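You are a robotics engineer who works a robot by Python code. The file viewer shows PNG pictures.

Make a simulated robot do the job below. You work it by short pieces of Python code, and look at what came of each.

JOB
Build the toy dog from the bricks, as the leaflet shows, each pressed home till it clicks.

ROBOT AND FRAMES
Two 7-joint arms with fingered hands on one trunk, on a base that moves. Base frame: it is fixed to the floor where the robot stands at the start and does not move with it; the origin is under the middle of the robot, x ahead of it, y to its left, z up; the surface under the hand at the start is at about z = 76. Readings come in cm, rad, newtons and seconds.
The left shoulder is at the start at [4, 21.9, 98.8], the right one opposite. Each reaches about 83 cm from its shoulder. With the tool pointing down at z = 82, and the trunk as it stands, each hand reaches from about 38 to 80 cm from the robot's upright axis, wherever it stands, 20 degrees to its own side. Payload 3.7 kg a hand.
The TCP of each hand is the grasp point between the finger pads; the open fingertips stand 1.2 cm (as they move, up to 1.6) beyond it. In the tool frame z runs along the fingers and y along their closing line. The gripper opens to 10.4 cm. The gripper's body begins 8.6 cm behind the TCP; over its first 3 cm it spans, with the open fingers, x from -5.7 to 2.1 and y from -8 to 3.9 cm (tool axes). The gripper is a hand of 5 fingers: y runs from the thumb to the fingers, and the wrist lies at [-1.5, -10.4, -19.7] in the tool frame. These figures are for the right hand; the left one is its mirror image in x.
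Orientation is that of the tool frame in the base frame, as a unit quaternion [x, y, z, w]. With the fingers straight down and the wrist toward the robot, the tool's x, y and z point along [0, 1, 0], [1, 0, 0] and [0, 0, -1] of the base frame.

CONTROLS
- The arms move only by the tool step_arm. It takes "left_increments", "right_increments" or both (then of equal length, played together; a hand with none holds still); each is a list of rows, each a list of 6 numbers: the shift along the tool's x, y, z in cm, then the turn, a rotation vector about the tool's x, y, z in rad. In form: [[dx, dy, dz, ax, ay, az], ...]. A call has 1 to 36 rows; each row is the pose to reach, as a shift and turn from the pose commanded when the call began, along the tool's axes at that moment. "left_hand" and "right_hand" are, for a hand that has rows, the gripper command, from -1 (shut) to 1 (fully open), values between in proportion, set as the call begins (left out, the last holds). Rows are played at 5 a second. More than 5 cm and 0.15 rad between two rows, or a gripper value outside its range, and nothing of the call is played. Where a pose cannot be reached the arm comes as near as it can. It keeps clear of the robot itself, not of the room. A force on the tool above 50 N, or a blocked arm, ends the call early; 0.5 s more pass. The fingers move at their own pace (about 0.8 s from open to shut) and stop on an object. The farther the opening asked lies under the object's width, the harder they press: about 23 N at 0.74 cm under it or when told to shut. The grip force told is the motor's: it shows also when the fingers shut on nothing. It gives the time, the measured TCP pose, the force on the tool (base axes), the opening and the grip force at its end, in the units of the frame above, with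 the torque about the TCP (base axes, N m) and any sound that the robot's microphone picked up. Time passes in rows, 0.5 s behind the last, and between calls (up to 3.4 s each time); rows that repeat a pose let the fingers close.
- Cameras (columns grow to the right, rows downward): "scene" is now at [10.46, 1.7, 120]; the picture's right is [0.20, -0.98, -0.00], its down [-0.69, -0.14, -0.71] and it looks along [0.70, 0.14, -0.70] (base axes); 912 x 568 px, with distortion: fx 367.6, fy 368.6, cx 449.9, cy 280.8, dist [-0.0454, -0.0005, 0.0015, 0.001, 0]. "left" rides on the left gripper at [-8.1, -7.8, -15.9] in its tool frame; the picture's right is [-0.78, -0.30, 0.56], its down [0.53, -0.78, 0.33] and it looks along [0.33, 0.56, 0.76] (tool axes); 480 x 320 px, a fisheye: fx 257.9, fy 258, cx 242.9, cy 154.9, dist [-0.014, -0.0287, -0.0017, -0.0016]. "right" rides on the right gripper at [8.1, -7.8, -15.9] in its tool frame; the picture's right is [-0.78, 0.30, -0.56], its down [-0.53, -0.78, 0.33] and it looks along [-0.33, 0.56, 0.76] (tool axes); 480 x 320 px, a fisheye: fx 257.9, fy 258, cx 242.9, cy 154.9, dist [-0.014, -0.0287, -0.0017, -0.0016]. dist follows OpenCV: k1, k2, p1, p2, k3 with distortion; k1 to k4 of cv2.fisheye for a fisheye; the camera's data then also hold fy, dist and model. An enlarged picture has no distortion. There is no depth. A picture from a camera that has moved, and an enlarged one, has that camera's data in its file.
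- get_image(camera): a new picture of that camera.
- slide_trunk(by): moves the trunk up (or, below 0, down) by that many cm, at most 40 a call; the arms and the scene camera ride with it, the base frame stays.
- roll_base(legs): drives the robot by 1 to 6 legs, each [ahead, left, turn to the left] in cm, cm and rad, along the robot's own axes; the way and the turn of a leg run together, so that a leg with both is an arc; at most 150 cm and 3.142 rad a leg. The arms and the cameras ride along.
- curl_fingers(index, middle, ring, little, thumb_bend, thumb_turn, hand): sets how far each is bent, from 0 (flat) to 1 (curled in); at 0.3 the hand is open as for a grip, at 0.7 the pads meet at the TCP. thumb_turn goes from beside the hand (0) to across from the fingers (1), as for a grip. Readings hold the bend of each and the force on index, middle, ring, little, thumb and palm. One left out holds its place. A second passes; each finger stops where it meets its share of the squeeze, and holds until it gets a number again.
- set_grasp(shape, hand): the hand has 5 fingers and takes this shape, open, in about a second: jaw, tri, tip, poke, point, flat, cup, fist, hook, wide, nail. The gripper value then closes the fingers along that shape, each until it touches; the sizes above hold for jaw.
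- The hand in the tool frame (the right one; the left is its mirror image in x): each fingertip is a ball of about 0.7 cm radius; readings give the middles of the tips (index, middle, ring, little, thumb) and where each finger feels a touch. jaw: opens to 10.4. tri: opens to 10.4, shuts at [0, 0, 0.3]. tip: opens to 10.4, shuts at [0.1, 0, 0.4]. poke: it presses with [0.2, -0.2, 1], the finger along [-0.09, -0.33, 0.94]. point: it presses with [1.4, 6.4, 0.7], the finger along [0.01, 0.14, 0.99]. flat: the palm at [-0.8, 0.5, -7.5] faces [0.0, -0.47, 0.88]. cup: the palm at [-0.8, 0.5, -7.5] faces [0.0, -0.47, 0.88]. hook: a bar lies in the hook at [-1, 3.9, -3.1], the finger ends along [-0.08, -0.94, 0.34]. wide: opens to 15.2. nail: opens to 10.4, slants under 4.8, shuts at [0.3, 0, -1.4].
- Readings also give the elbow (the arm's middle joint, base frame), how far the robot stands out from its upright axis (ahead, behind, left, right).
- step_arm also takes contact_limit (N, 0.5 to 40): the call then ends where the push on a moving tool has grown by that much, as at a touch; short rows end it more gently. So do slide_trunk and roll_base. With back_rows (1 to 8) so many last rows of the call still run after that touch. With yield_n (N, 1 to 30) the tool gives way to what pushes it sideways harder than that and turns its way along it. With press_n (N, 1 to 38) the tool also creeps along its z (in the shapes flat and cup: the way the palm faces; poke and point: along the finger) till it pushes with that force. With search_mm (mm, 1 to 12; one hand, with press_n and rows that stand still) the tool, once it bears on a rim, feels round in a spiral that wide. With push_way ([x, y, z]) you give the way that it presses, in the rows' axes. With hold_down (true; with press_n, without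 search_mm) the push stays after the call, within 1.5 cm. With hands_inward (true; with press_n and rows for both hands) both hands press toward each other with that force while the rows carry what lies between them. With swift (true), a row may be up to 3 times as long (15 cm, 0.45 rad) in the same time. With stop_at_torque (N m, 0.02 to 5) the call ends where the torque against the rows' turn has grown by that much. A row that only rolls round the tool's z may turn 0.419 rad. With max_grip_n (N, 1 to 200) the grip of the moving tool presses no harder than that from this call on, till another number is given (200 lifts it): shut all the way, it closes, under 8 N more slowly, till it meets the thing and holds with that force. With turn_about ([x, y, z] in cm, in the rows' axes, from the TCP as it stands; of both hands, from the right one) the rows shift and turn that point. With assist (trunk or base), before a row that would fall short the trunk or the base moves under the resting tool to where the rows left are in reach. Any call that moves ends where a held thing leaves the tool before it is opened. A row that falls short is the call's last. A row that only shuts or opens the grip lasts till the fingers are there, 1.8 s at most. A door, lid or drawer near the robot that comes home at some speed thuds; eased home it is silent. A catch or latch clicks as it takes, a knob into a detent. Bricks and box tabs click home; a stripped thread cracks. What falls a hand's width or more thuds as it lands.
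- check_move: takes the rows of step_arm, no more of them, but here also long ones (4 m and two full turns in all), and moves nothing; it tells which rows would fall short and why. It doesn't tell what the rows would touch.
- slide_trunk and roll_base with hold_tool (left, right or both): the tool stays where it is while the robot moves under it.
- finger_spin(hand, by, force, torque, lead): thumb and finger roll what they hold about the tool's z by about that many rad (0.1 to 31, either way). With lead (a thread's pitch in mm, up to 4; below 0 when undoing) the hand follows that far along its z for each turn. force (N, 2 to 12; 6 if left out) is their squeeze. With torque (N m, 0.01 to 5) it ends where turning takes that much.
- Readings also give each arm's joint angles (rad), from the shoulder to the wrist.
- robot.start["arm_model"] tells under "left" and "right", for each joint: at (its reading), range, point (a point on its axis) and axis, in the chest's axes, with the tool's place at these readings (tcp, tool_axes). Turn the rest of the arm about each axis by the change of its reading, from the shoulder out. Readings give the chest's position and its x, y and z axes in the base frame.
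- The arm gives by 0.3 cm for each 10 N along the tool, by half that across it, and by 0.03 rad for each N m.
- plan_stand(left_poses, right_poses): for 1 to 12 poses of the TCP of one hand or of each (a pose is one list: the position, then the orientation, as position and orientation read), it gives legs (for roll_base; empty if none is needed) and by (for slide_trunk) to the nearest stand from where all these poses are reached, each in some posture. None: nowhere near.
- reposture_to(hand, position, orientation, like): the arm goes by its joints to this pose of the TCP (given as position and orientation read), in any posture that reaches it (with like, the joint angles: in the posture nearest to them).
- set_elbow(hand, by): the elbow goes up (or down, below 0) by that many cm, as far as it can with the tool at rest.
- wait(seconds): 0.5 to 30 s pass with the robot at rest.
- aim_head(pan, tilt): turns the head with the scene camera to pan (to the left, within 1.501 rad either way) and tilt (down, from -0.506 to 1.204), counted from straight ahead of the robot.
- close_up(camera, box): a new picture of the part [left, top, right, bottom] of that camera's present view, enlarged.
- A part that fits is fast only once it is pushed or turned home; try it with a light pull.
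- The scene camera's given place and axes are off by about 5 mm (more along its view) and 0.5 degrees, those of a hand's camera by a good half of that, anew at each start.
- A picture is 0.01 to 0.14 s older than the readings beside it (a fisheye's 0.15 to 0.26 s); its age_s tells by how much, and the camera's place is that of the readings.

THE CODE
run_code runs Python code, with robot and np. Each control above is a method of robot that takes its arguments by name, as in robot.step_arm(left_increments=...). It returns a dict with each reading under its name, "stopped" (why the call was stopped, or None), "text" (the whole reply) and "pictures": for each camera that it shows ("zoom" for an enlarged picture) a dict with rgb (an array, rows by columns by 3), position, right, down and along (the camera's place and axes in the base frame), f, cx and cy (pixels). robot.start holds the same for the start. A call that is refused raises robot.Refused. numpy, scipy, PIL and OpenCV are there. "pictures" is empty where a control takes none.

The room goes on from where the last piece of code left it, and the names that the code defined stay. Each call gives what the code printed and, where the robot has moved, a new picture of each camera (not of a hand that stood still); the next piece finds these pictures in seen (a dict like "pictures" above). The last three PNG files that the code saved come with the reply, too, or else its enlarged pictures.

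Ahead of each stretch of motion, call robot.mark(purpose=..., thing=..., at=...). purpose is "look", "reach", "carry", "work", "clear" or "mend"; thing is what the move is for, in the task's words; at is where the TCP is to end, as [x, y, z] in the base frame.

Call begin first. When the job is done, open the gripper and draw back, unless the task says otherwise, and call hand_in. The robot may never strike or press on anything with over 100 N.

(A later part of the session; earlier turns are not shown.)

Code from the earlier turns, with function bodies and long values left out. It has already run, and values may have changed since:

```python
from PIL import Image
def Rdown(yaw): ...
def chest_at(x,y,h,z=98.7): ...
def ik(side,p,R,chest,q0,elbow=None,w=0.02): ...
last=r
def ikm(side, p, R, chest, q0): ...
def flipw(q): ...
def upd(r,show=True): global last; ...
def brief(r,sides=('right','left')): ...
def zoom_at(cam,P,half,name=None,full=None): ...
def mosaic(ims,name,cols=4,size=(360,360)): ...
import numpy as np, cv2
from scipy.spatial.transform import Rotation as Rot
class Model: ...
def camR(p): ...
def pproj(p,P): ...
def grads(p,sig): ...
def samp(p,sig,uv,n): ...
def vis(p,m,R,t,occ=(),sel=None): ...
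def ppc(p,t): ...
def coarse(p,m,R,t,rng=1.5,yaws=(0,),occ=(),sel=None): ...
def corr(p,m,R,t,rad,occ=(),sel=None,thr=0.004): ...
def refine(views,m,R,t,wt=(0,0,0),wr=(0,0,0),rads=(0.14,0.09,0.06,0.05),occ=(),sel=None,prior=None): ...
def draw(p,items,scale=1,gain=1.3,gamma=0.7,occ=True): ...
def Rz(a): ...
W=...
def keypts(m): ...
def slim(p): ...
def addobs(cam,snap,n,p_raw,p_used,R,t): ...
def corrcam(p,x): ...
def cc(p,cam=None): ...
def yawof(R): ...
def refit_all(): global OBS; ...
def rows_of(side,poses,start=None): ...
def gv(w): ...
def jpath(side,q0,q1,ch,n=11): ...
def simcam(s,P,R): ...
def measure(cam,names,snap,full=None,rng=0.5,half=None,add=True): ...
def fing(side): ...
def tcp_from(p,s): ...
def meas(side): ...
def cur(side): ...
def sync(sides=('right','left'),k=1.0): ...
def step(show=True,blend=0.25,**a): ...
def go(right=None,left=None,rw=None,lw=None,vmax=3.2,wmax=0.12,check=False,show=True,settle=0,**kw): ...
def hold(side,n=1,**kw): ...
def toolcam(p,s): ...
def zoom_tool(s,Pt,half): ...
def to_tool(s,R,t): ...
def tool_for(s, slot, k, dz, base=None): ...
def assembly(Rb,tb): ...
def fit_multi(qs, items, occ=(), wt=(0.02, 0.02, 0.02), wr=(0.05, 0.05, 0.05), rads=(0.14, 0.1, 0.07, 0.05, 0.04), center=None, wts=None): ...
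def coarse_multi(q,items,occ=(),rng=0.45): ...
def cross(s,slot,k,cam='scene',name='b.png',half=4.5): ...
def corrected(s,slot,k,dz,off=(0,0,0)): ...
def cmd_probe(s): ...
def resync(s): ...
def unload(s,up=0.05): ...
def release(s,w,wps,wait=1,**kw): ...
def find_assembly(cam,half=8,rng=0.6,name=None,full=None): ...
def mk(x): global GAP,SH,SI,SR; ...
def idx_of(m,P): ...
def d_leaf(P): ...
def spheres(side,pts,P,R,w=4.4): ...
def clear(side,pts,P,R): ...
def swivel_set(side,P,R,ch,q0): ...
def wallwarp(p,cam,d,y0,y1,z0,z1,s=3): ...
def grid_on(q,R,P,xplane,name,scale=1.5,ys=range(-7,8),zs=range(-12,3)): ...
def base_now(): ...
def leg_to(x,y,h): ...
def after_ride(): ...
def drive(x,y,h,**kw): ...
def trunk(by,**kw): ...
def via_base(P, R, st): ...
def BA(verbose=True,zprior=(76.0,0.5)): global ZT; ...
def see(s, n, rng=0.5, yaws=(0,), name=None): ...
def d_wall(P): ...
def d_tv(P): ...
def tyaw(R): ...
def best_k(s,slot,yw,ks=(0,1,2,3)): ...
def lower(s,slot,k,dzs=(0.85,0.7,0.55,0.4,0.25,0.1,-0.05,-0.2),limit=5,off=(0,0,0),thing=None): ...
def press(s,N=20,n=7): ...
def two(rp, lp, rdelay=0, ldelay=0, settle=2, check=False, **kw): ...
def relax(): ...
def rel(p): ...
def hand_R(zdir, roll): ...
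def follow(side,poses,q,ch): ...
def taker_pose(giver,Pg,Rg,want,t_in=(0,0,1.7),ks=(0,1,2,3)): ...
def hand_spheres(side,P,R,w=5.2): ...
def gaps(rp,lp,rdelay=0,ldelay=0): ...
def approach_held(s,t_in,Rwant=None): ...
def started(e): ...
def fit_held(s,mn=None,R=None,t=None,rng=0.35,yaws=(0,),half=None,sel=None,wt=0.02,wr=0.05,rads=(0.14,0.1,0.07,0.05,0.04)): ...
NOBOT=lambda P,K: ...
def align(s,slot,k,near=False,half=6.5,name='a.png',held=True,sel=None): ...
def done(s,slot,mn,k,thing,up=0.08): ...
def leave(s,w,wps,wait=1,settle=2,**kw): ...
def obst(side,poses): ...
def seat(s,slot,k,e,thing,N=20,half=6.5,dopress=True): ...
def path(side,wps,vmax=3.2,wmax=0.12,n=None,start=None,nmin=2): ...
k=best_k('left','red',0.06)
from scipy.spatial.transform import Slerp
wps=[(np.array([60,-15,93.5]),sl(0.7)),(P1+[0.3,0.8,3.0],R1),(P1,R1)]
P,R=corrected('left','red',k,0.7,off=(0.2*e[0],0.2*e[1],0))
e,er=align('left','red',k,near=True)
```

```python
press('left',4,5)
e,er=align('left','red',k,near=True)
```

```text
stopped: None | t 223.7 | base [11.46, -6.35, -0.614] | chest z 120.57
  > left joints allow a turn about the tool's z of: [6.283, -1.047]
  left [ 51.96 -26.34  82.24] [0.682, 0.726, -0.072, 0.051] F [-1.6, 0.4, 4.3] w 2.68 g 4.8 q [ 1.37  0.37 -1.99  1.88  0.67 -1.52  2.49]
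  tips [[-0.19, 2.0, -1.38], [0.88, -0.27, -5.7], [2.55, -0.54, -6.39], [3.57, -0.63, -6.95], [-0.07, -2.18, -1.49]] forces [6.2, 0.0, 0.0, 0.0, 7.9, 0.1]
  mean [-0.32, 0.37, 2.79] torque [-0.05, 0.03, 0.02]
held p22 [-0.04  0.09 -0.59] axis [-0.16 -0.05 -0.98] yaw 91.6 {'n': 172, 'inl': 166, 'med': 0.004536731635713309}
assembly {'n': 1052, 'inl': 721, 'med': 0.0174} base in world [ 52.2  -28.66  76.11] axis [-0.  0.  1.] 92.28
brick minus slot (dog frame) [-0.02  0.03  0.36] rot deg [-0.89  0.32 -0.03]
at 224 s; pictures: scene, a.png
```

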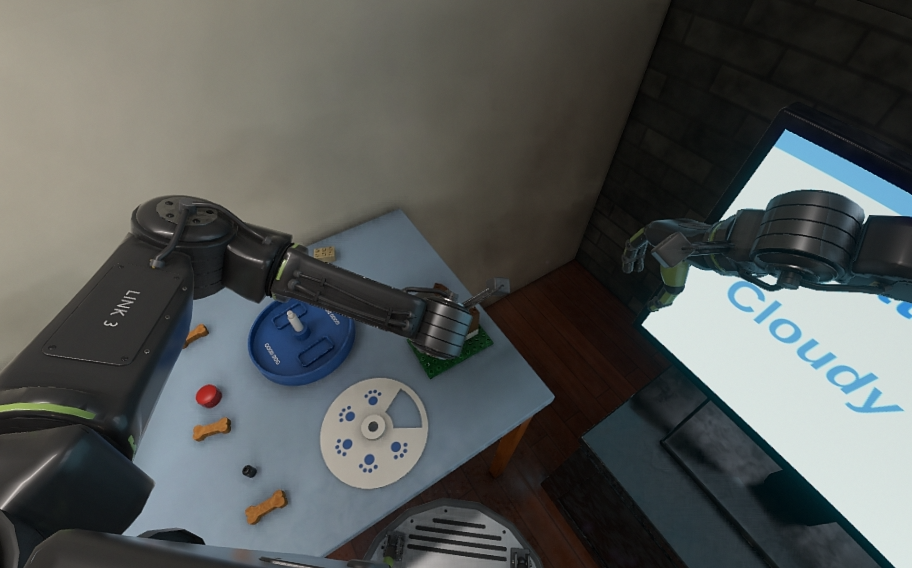

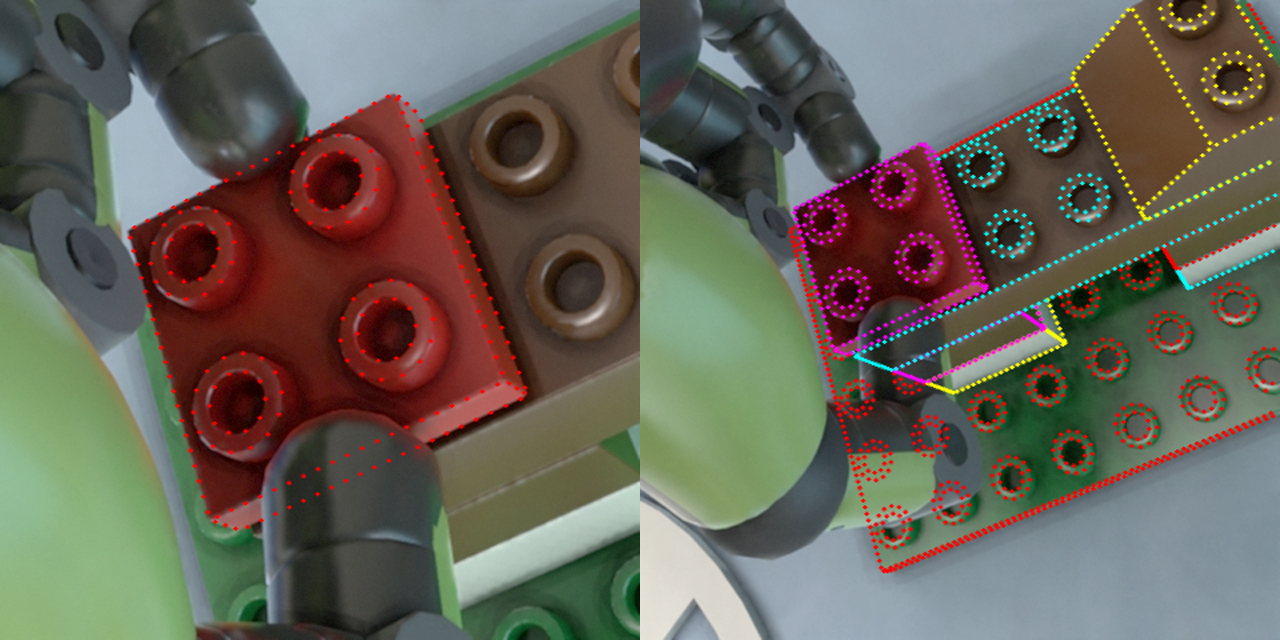

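```python
s='left';way=cur(s)[1].inv().apply([0,0,-1]).tolist()
r=hold(s,6,press_n=10,push_way=way,max_grip_n=12,left_hand=-1);fing(s);print('  mean',last[s+'_mean force'],'torque',last[s+'_torque'])
e,er=align('left','red',k,near=True)
```

```text
stopped: None | t 225.2 | base [11.46, -6.35, -0.614] | chest z 120.58
  > left joints allow a turn about the tool's z of: [6.283, -1.047]
  left [ 51.99 -26.43  82.01] [0.682, 0.726, -0.071, 0.054] F [-1.1, 1.6, 9.5] w 2.71 g 12.3 q [ 1.36  0.37 -1.99  1.88  0.66 -1.51  2.49]
  tips [[-0.24, 2.02, -1.35], [0.94, -0.31, -5.76], [2.58, -0.41, -6.54], [3.7, -0.54, -6.97], [-0.24, -2.19, -1.47]] forces [13.3, 0.2, 0.1, 0.0, 15.6, 0.0]
  mean [-0.69, 1.65, 7.57] torque [-0.03, -0.02, -0.03]
held p22 [-0.06  0.11 -0.63] axis [-0.14 -0.07 -0.99] yaw 91.9 {'n': 167, 'inl': 162, 'med': 0.004487412360305098}
assembly {'n': 1073, 'inl': 718, 'med': 0.0159} base in world [ 52.24 -28.77  76.03] axis [-0.  0.  1.] 92.34
brick minus slot (dog frame) [-0.01  0.01  0.26] rot deg [-2.09  2.06 -0.14]
at 225 s; pictures: scene, a.png
```

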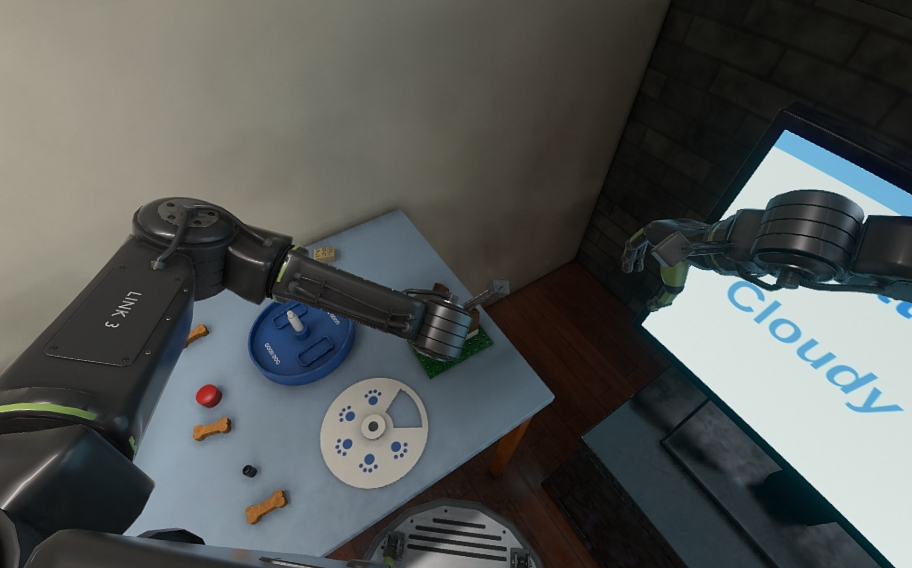

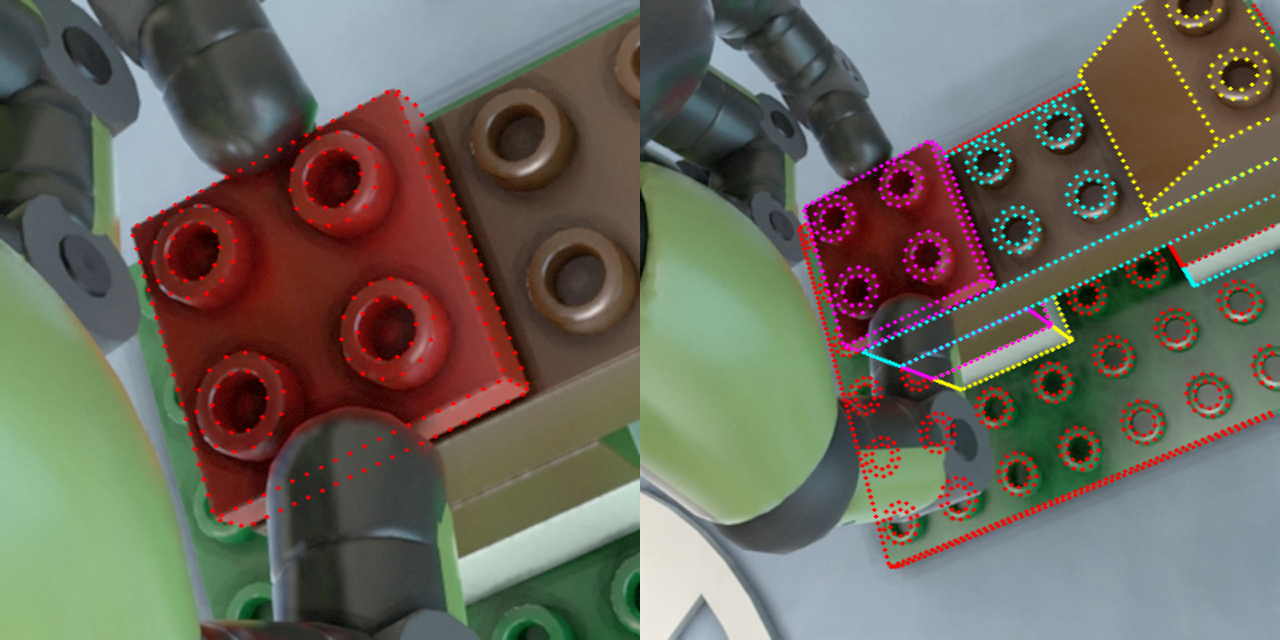

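```python
way=cur(s)[1].inv().apply([0,0,-1]).tolist()
r=hold(s,7,press_n=20,push_way=way,max_grip_n=18,left_hand=-1);fing(s);print('  mean',last[s+'_mean force'],'torque',last[s+'_torque'])
e,er=align('left','red',k,near=True)
```

```text
stopped: None | t 226.7 | base [11.46, -6.35, -0.614] | chest z 120.53
  > left joints allow a turn about the tool's z of: [6.283, -1.222]
  > heard: click
  left [ 51.99 -26.46  81.27] [0.682, 0.726, -0.073, 0.055] F [-3.1, 2.6, 18.3] w 2.8 g 17.9 q [ 1.35  0.36 -2.    1.86  0.64 -1.51  2.49]
  tips [[-0.29, 2.02, -1.72], [0.94, -0.31, -5.76], [2.58, -0.41, -6.54], [3.7, -0.54, -6.97], [-0.24, -2.19, -1.47]] forces [33.3, 0.0, 0.0, 0.0, 24.6, 0.0]
  mean [-1.89, 2.27, 14.43] torque [0.05, -0.02, 0.01]
held p22 [-0.08  0.12 -1.02] axis [-0.18 -0.04 -0.98] yaw 91.5 {'n': 163, 'inl': 155, 'med': 0.00617821379976308}
assembly {'n': 995, 'inl': 630, 'med': 0.017} base in world [ 52.22 -28.75  75.95] axis [0. 0. 1.] 92.34
brick minus slot (dog frame) [ 0.   -0.01 -0.03] rot deg [-0.35 -0.02 -0.08]
at 227 s; pictures: scene, left, a.png
```

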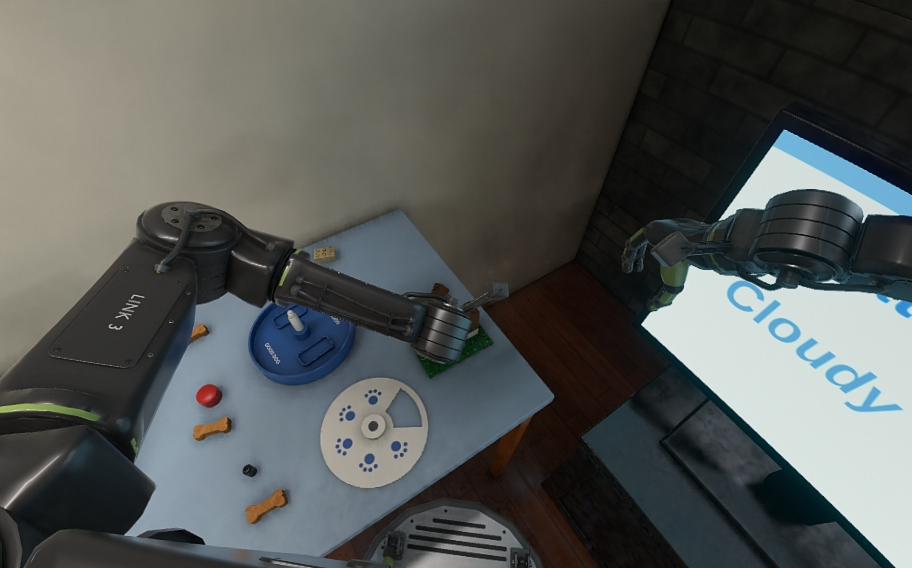

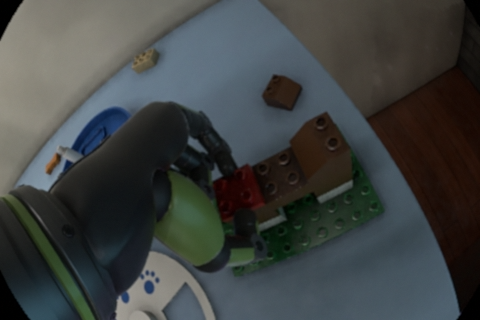

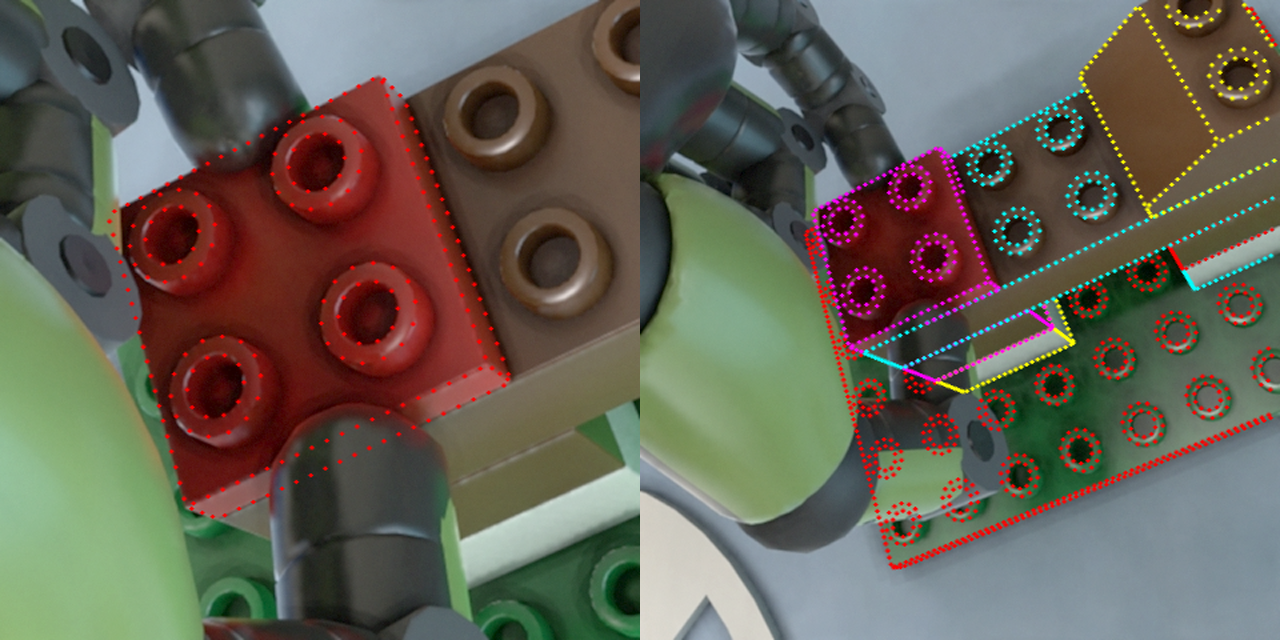

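```python
done('left','red','p22',k,'red 2x2 plate')
P0,R0=cur('left')
print(W['tan'][2],np.degrees(yawof(W['tan'][1])))
yt=yawof(W['tan'][1])+np.pi/2;Rt=Rdown(yt);print(np.degrees(yt))
sl=Slerp([0,1],Rot.concatenate([R0,Rt]))
wps=[(P0+[0,0.3,2.5],R0),(P0+[4,1.5,7.5],sl(0.4))]
print(obst('left',path('left',wps)))
leave('left',4.6,wps,wait=2,settle=0)
r=upd(robot.set_grasp(shape='tri',hand='left'))
Pg=W['tan'][2]+Rt.apply([-0.8,-0.7,0]);Pg[2]=76.08+1.7
Pa=Pg+Rt.apply([0,-1.0,0])+[0,0,4.5]
wps=[(Pa+[-6,-2,4],Rt),(Pa,Rt)]
print(Pg,obst('left',path('left',wps)),obst('left',[(Pg,Rt)]))
go(left=wps+[(Pg,Rt)],check=True)
```

```text
stopped: None | t 227.4 | base [11.46, -6.35, -0.614] | chest z 120.48
  > left joints allow a turn about the tool's z of: [6.283, -1.047]
  left [ 52.03 -26.57  81.44] [0.683, 0.725, -0.073, 0.053] F [-1.1, -0.4, 4.1] w 2.64 g 17.6 q [ 1.35  0.37 -1.99  1.87  0.64 -1.51  2.49]
[ 86.31 -13.87  76.08] -107.31502856298607
-17.31502856298608
{'spindle': 19.0, 'leaf': 28.3, 'wall': 27.0, 'tv': 32.9, 'table': 8.7, 'dog': 1.6}
stopped: None | t 230.3 | base [11.46, -6.35, -0.614] | chest z 120.36
  > left joints allow a turn about the tool's z of: [1.396, -1.222]
  left [ 56.07 -25.02  88.79] [0.735, 0.675, -0.044, 0.033] F [-0.6, -0.6, 0.0] w 4.67 g 0.1 q [ 1.54  0.51 -1.95  1.98  0.78 -1.47  2.21]
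stopped: None | t 231.2 | base [11.46, -6.35, -0.614] | chest z 120.36
  right [ 35.18 -51.09  99.97] [0.833, 0.554, 0.0, 0.0] F [0.9, -0.1, 0.1] w 5.36 g 0.1 q [ 2.07  1.1  -2.18  2.19 -2.05  0.92 -2.09]
  left [ 56.12 -25.02  88.78] [0.734, 0.676, -0.045, 0.033] F [0.1, -0.5, 0.2] w 10.04 g 0.1 q [ 1.54  0.51 -1.95  1.98  0.77 -1.47  2.21]
[ 85.4  -14.42  77.78] {'spindle': 12.0, 'leaf': 21.6, 'wall': 2.9, 'tv': 35.2, 'table': 8.7, 'dog': 6.6} {'spindle': 10.8, 'leaf': 22.1, 'wall': 2.0, 'tv': 54.6, 'table': 4.2, 'dog': 20.9}
13 rows; ['every row is in reach']
at 231 s; pictures: scene, left
```

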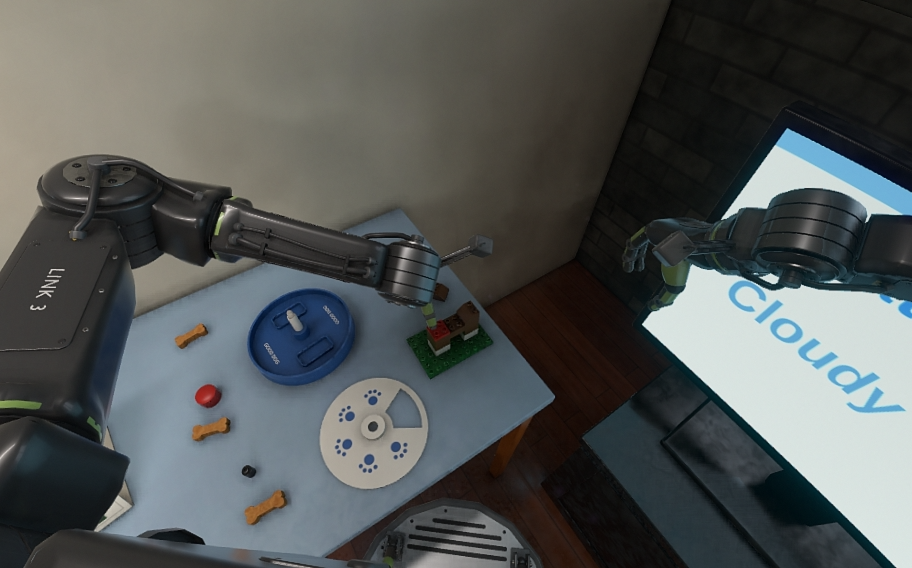

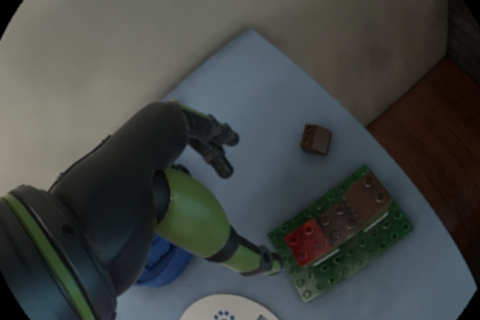

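```python
def wallc(P,R,w=5.4):
    S=hand_spheres('left',P,R,w);return round(float((d_wall(S[:,:3])-S[:,3]).min()),2)
print(wallc(Pa,Rt),wallc(Pg,Rt))
robot.mark(purpose='reach',thing='tan 2x3 brick',at=Pg.tolist())
Pa=Pg+Rt.apply([0,-0.5,0])+[0,0,3.6]
go(left=[(Pa+[-7,-2.5,4],Rt),(Pa,Rt)],lw=5.6,settle=2,max_grip_n=200)
Rw,tw=see('left','tan',name='a.png')
```

```text
1.88 0.94
stopped: None | t 234.7 | base [11.46, -6.35, -0.614] | chest z 120.76
  > left joints allow a turn about the tool's z of: [0.175, -1.047]
  left [ 84.83 -14.23  81.37] [0.806, 0.592, 0.002, -0.001] F [0.3, -0.3, -0.4] w 5.52 g 0.1 q [ 1.42  0.68 -2.05  1.03  1.08 -0.6   1.14]
see tan [ 86.12 -14.01  76.06] d [-0.18 -0.14 -0.02] -107.1 {'n': 329, 'inl': 320, 'med': 0.0067668185425827495}
at 235 s; pictures: scene, left, a.png
```

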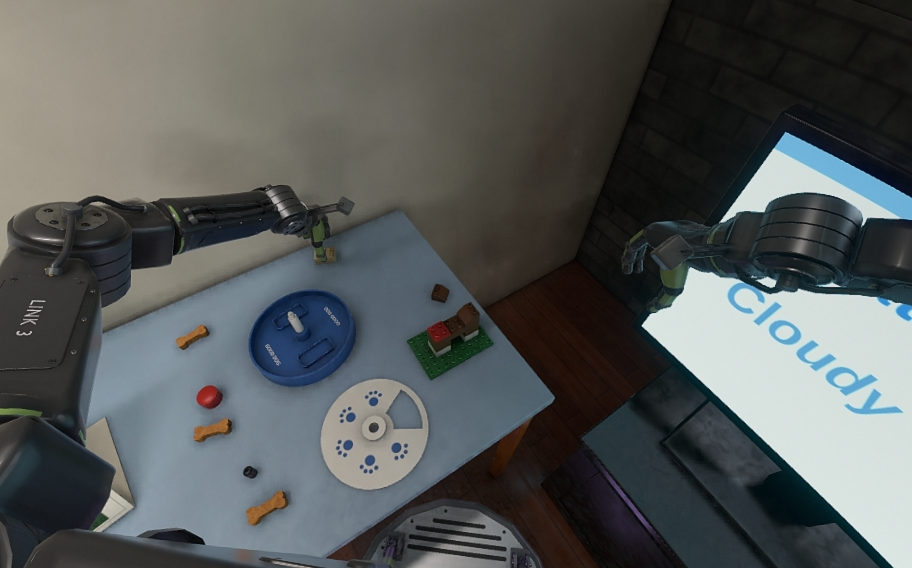

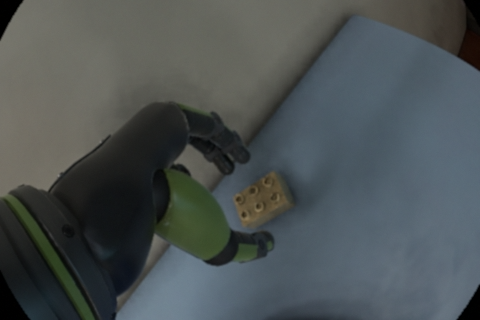

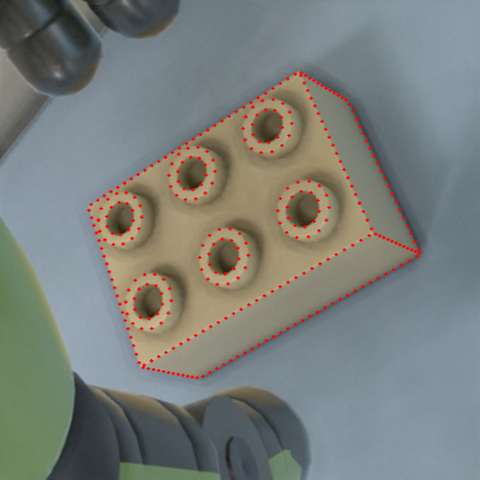

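```python
Rt=Rdown(yawof(Rw)+np.pi/2)
Pg=tw+Rt.apply([-0.7,-0.55,0]);Pg[2]=tw[2]+1.7
print(wallc(Pg,Rt,5.6))
fing('left')
go(left=[(Pg+[0,0,2.2],Rt),(Pg,Rt)],vmax=1.0,settle=1,contact_limit=4)
fing('left')
Rw2,tw2=see('left','tan',name='a.png');print(to_tool('left',Rw2,tw2)[1])
```

```text
0.86
  tips [[-0.82, 3.44, 0.39], [0.86, 3.48, 0.39], [2.45, -0.66, -5.48], [3.61, -0.82, -6.22], [0.03, -3.63, 0.39]] forces [0.0, 0.0, 0.1, 0.0, 0.1, 0.0]
stopped: None | t 236.6 | base [11.46, -6.35, -0.614] | chest z 120.76
  > left joints allow a turn about the tool's z of: [0.175, -0.873]
  left [ 85.32 -14.42  77.68] [0.804, 0.595, 0.001, -0.002] F [-0.5, -0.3, -0.3] w 5.52 g 0.0 q [ 1.32  0.6  -2.02  0.88  1.11 -0.53  1.1 ]
  tips [[-0.82, 3.44, 0.39], [0.86, 3.48, 0.39], [2.45, -0.66, -5.48], [3.61, -0.82, -6.22], [0.03, -3.63, 0.39]] forces [0.0, 0.1, 0.0, 0.1, 0.1, 0.0]
see tan [ 86.09 -13.93  75.85] d [-0.22 -0.07 -0.23] -107.2 {'n': 246, 'inl': 231, 'med': 0.009132445944136409}
[0.74 0.52 1.89]
at 237 s; pictures: scene, left, a.png
```

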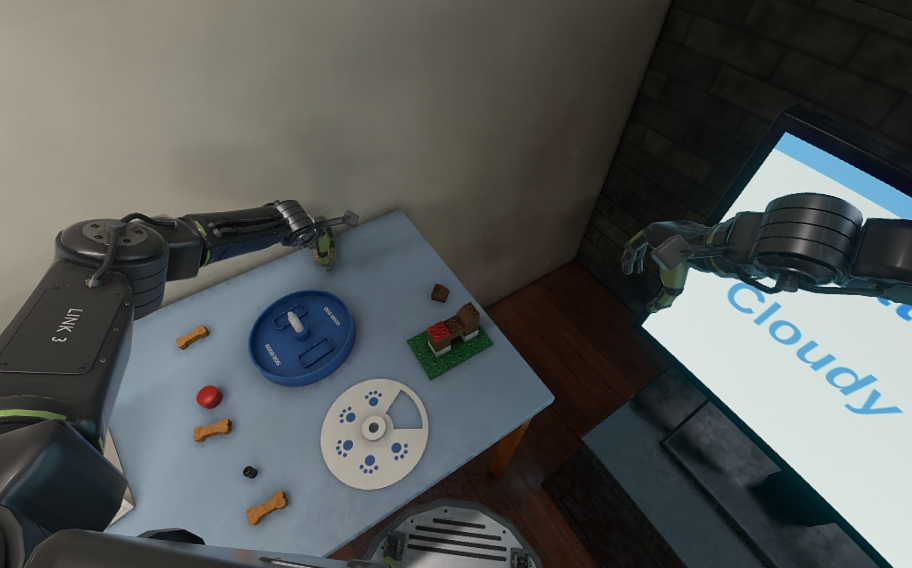

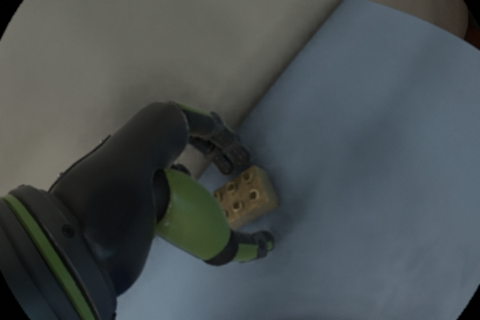

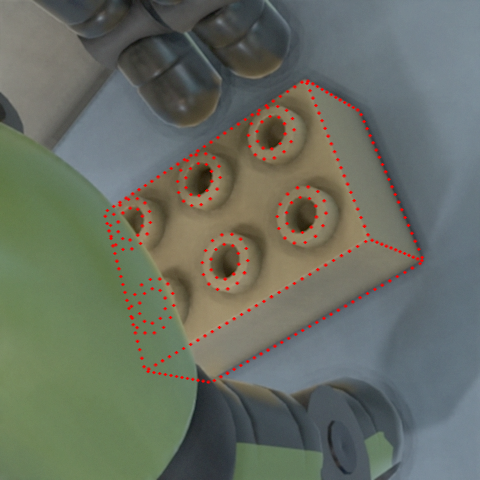

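```python
step(left_increments=[[0,0,0.15,0,0,0]]*4,left_hand=-1);fing('left')
Rh,th=to_tool('left',Rw2,tw2);th=np.array([0.74,0.0,1.7])
im=fit_held('left','b23',Rh,th,rng=0.5);Image.fromarray(im).save('a.png')
k=best_k('left','tan',0.06,ks=(0,2));P1,R1=tool_for('left','tan',k,1.3);print(k,P1,np.degrees(tyaw(R1)),R1.apply([0,0,1]))
P0,R0=cur('left');sl=Slerp([0,1],Rot.concatenate([R0,R1]))
wps=[(P0+[-0.8,0,3],R0),(P0+[-9,-3,10],sl(0.2)),(P1+[4,1,5.5],sl(0.9)),(P1,R1)]
ps=path('left',wps,vmax=3);print(len(ps),obst('left',ps),min(wallc(*p,3.2) for p in ps));go(left=wps,vmax=3,check=True)
```

```text
stopped: None | t 237.9 | base [11.46, -6.35, -0.614] | chest z 120.76
  > left joints allow a turn about the tool's z of: [0.175, -0.873]
  left [ 85.48 -14.54  77.5 ] [0.804, 0.595, 0.001, -0.002] F [0.2, -0.8, 0.5] w 2.27 g 16.3 q [ 1.32  0.6  -2.02  0.87  1.11 -0.53  1.1 ]
  tips [[-0.89, 1.77, 0.46], [0.94, 2.08, 0.47], [2.45, -0.66, -5.48], [3.61, -0.82, -6.22], [-0.09, -2.45, 0.43]] forces [2.0, 1.5, 0.0, 0.0, 3.2, 0.1]
held b23 [0.9 0.1 1.5] axis [ 0.   -0.02 -1.  ] yaw -176.5 {'n': 207, 'inl': 196, 'med': 0.008385976236922743}
2 [ 52.11 -26.46  85.75] 5.839809912734288 [-0.02  0.   -1.  ]
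16 {'spindle': 11.4, 'leaf': 21.6, 'wall': 2.3, 'tv': 29.2, 'table': 5.5, 'dog': 4.1} 2.11
16 rows; ['every row is in reach']
at 238 s; pictures: scene, left, a.png
```

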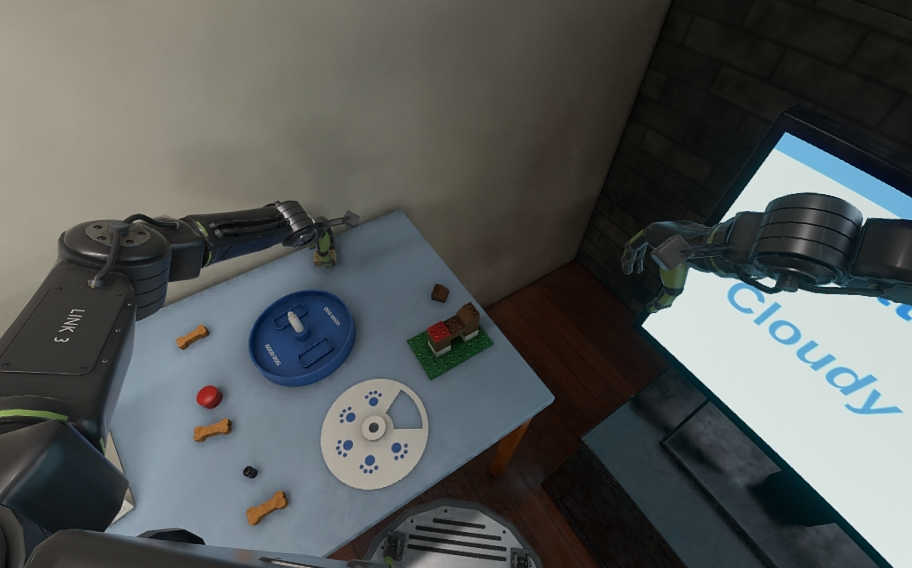

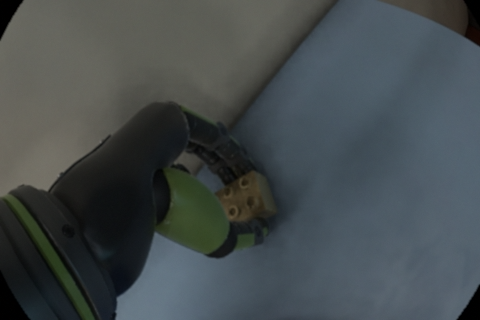

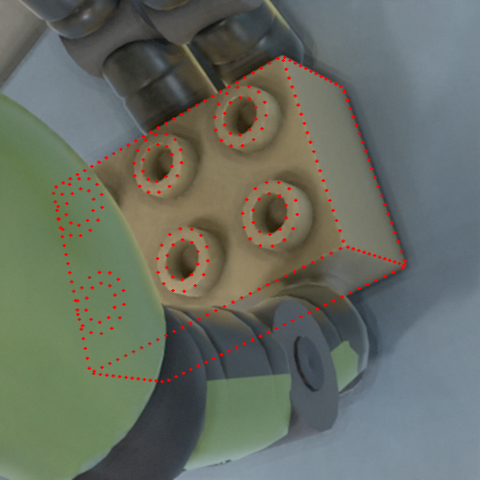

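```python
robot.mark(purpose='carry',thing='tan 2x3 brick',at=tool_for('left','tan',k,0)[0].tolist())
rows=[[0]*6]+rows_of('left',path('left',[(P0+[-0.3,0,1.2],R0),(P0+[-1.8,-0.4,3.8],R0)],vmax=1.3))
step(left_increments=rows);fing('left')
im=fit_held('left',rng=0.4);Image.fromarray(im).save('a.png')
```

```text
stopped: None | t 239.4 | base [11.46, -6.35, -0.614] | chest z 120.45
  > left joints allow a turn about the tool's z of: [0.175, -1.047]
  left [ 83.54 -14.83  81.26] [0.803, 0.595, 0.002, -0.002] F [0.2, -0.2, 0.5] w 2.16 g 22.7 q [ 1.45  0.68 -2.07  1.1   1.02 -0.63  1.24]
  tips [[-0.86, 1.75, 0.43], [0.97, 1.92, 0.34], [2.46, -0.53, -6.55], [3.62, -0.61, -6.96], [-0.05, -2.26, 0.27]] forces [12.6, 11.3, 0.0, 0.0, 23.8, 0.0]
held b23 [0.9  0.11 1.48] axis [ 0.01 -0.01 -1.  ] yaw -177.5 {'n': 201, 'inl': 185, 'med': 0.006605776956518861}
at 239 s; pictures: scene, left, a.png
```

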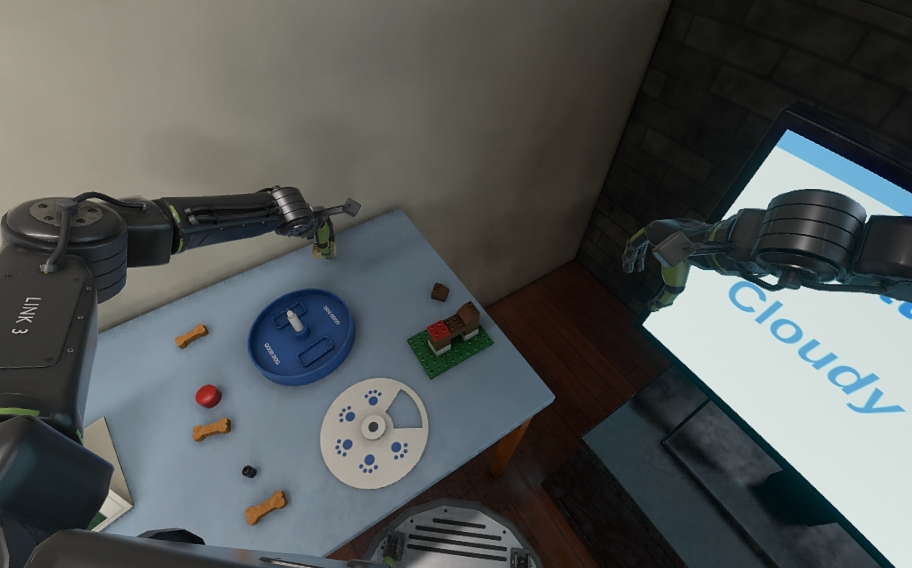

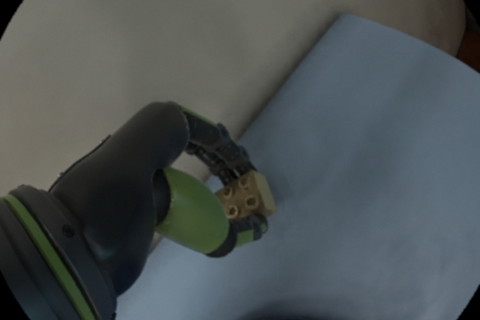

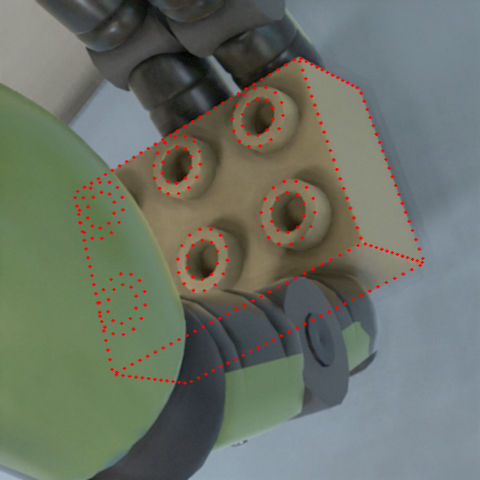

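```python
P1,R1=tool_for('left','tan',k,1.2)
P0,R0=cur('left');sl=Slerp([0,1],Rot.concatenate([R0,R1]))
wps=[(P0+[-7,-2.7,6],sl(0.2)),(P1+[4,1,4.5],sl(0.9)),(P1,R1)]
ps=path('left',wps,vmax=3);print(len(ps),obst('left',ps))
go(left=wps,vmax=3,settle=2)
e,er=align('left','tan',k)
```

```text
15 {'spindle': 12.4, 'leaf': 21.9, 'wall': 4.8, 'tv': 29.2, 'table': 8.8, 'dog': 4.0}
stopped: None | t 243.5 | base [11.46, -6.35, -0.614] | chest z 120.07
  > left joints allow a turn about the tool's z of: [1.745, -1.047]
  left [ 52.   -26.26  85.78] [0.677, 0.736, 0.0, -0.007] F [0.0, -0.7, 0.0] w 2.1 g 23.0 q [ 1.51  0.27 -1.99  1.83  0.94 -1.63  2.39]
held b23 [0.87 0.07 1.45] axis [-0.  0. -1.] yaw -177.1 {'n': 214, 'inl': 201, 'med': 0.0070480456895710055}
assembly {'n': 1117, 'inl': 828, 'med': 0.0136} base in world [ 52.37 -28.76  76.06] axis [-0.  0.  1.] 92.75
brick minus slot (dog frame) [0.03 0.16 1.17] rot deg [ 1.   -0.75 -0.75]
at 244 s; pictures: scene, left, a.png
```

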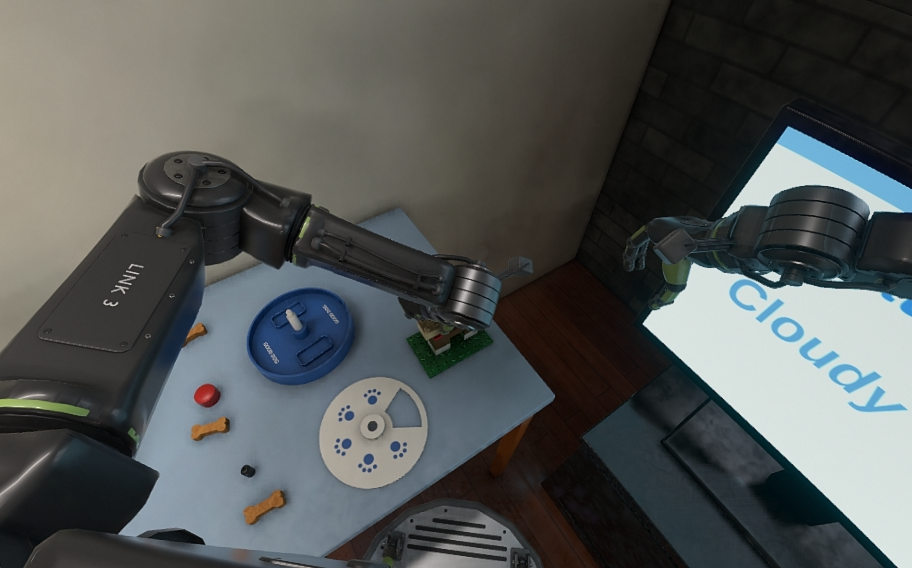

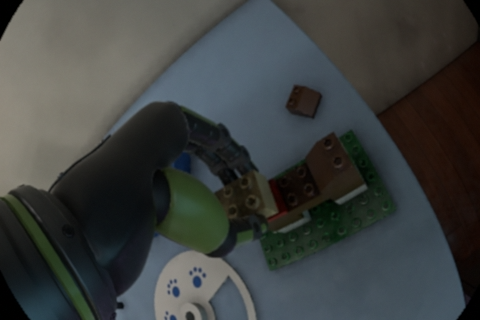

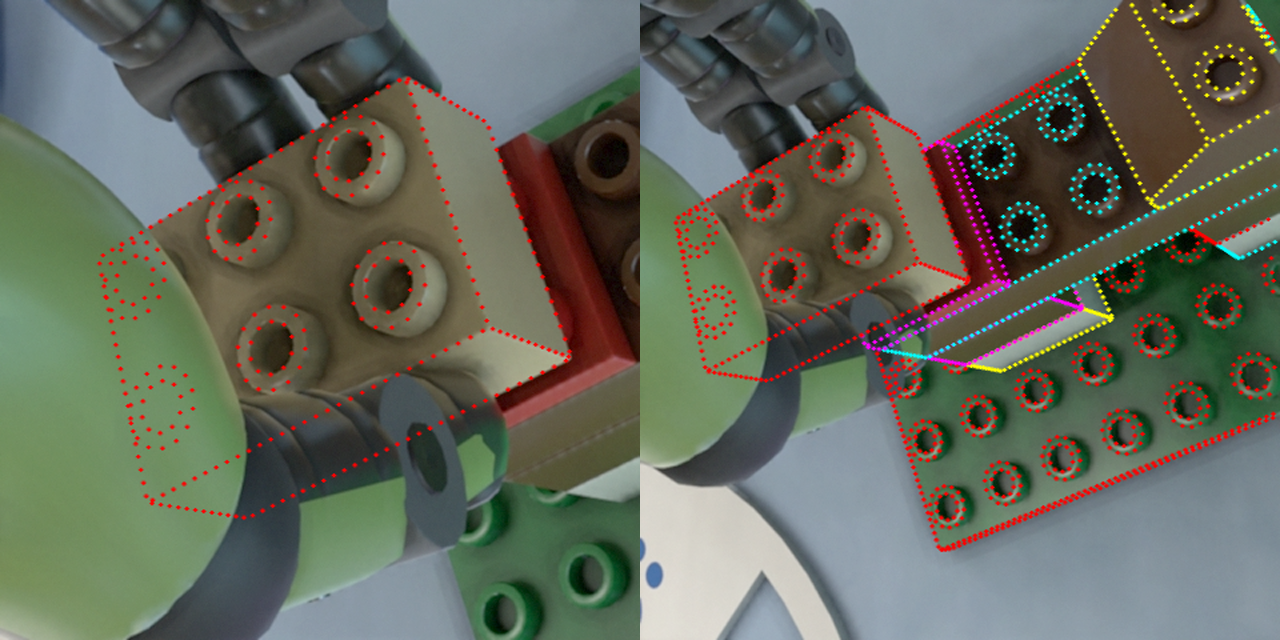

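```python
e=seat('left','tan',k,e,'tan 2x3 brick',N=20)
```

```text
held b23 [0.87 0.08 1.47] axis [ 0.  0. -1.] yaw -177.0 {'n': 215, 'inl': 204, 'med': 0.007854708643196368}
assembly {'n': 1066, 'inl': 796, 'med': 0.0138} base in world [ 52.23 -28.88  76.08] axis [-0.01  0.01  1.  ] 92.79
brick minus slot (dog frame) [ 0.12 -0.13  0.66] rot deg [-0.01 -0.02 -0.16]
not aligned
at 244 s; pictures: scene, left, a.png
```

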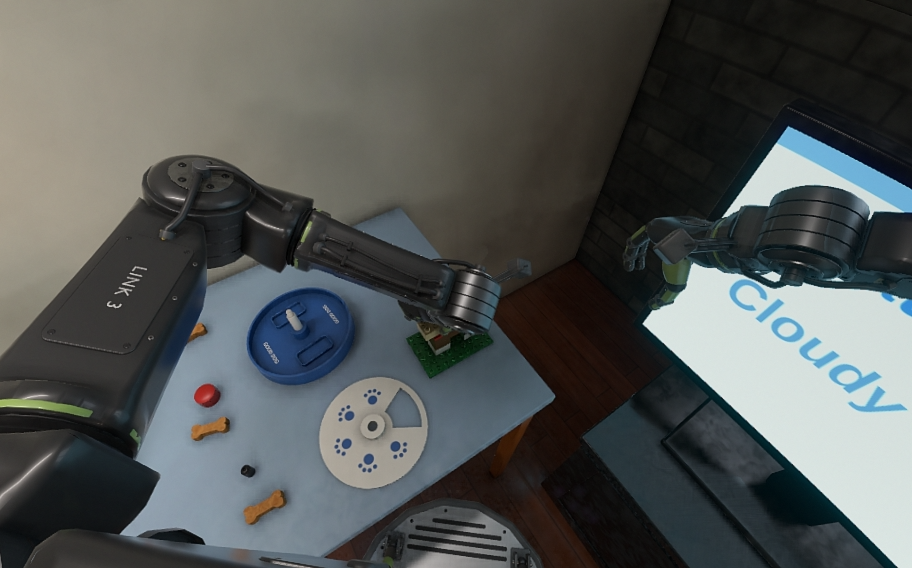

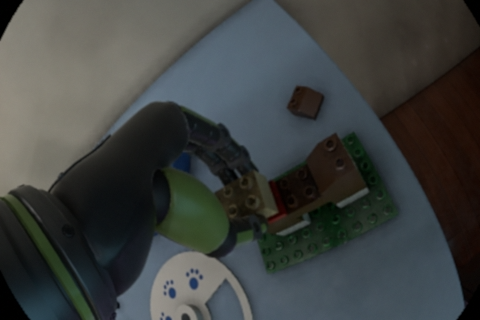

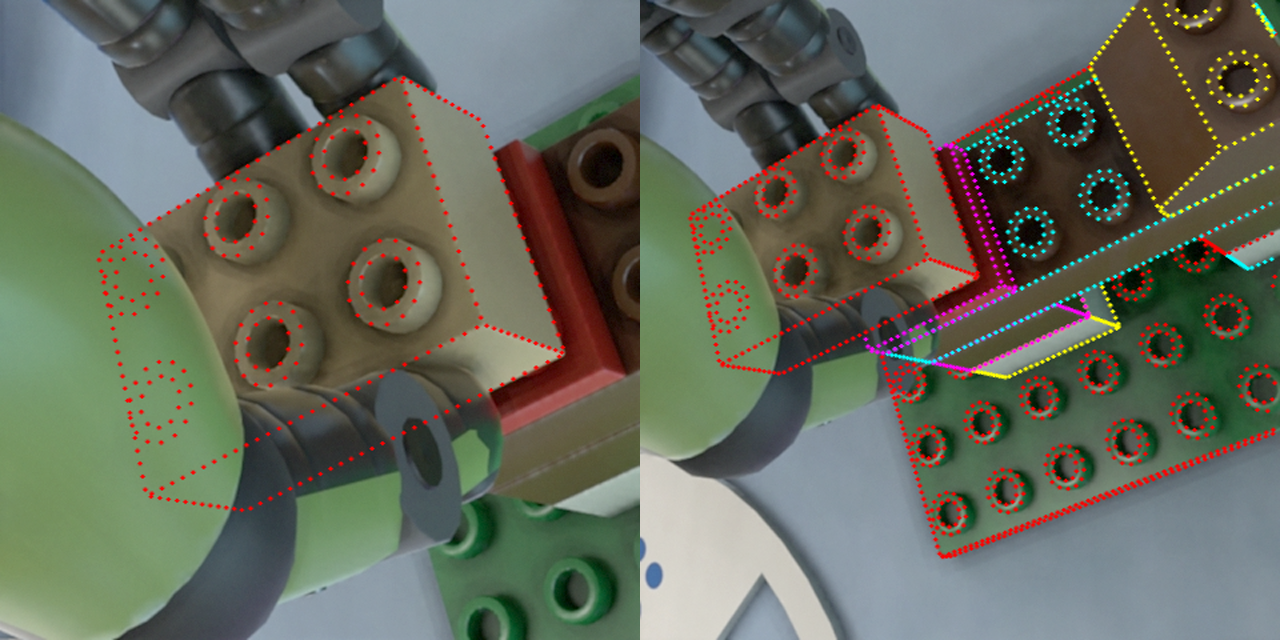

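```python
lower('left','tan',k,dzs=(0.58,0.5,0.4,0.25,0.1,-0.05,-0.2),limit=5,off=(0.2*e[0],0.2*e[1],0),thing='tan 2x3 brick')
e,er=align('left','tan',k,near=True)
if started(e):
    press('left',20);e,er=align('left','tan',k,near=True,name='b.png')
```

```text
stopped: stopped in row 7 (left hand): the force on the tool changed by as much as was asked; the commanded pose now lies on the row's line, as far along as the tool got | t 246.4 | base [11.46, -6.35, -0.614] | chest z 120.07
  > left joints allow a turn about the tool's z of: [1.745, -1.047]
  > stopped in row 7 (left hand): the force on the tool changed by as much as was asked; the commanded pose now lies on the row's line, as far along as the tool got
  left [ 51.93 -26.53  84.87] [0.671, 0.741, -0.001, 0.003] F [0.2, -1.0, 0.8] w 2.19 g 23.2 q [ 1.49  0.26 -2.    1.81  0.91 -1.63  2.42]
  tips [[-0.88, 1.74, 0.35], [0.97, 1.92, 0.34], [2.49, -0.42, -6.58], [3.73, -0.57, -7.09], [-0.05, -2.26, 0.27]] forces [13.2, 10.9, 0.0, 0.0, 23.8, 0.0]
  torque [0.04, 0.04, -0.02]
held b23 [0.91 0.08 1.48] axis [-0.01 -0.01 -1.  ] yaw -177.4 {'n': 175, 'inl': 161, 'med': 0.008030955174683458}
assembly {'n': 1083, 'inl': 773, 'med': 0.0139} base in world [ 52.24 -28.8   76.06] axis [-0.  0.  1.] 93.02
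brick minus slot (dog frame) [ 0.02 -0.03  0.25] rot deg [-0.47 -0.19  0.08]
stopped: None | t 247.9 | base [11.46, -6.35, -0.614] | chest z 120.07
  > left joints allow a turn about the tool's z of: [1.745, -1.047]
  > heard: click
  left [ 52.22 -26.64  84.45] [0.671, 0.742, -0.001, 0.006] F [-1.8, 3.6, 20.1] w 2.26 g 23.7 q [ 1.47  0.25 -2.    1.8   0.9  -1.62  2.42]
  tips [[-0.74, 1.64, 0.48], [0.84, 1.84, 0.33], [2.49, -0.42, -6.58], [3.73, -0.57, -7.09], [0.05, -2.31, 0.33]] forces [13.9, 11.6, 0.0, 0.0, 26.3, 0.0]
  mean [-0.33, 2.04, 14.48] torque [0.0, 0.06, 0.01]
held b23 [0.98 0.03 1.33] axis [-0.01 -0.01 -1.  ] yaw -177.4 {'n': 173, 'inl': 160, 'med': 0.008396359851533447}
assembly {'n': 1063, 'inl': 759, 'med': 0.0138} base in world [ 52.29 -28.9   76.18] axis [-0.  0.  1.] 93.03
brick minus slot (dog frame) [ 0.03 -0.05 -0.07] rot deg [-0.74  0.18  0.15]
at 248 s; pictures: scene, left, a.png, b.png
```

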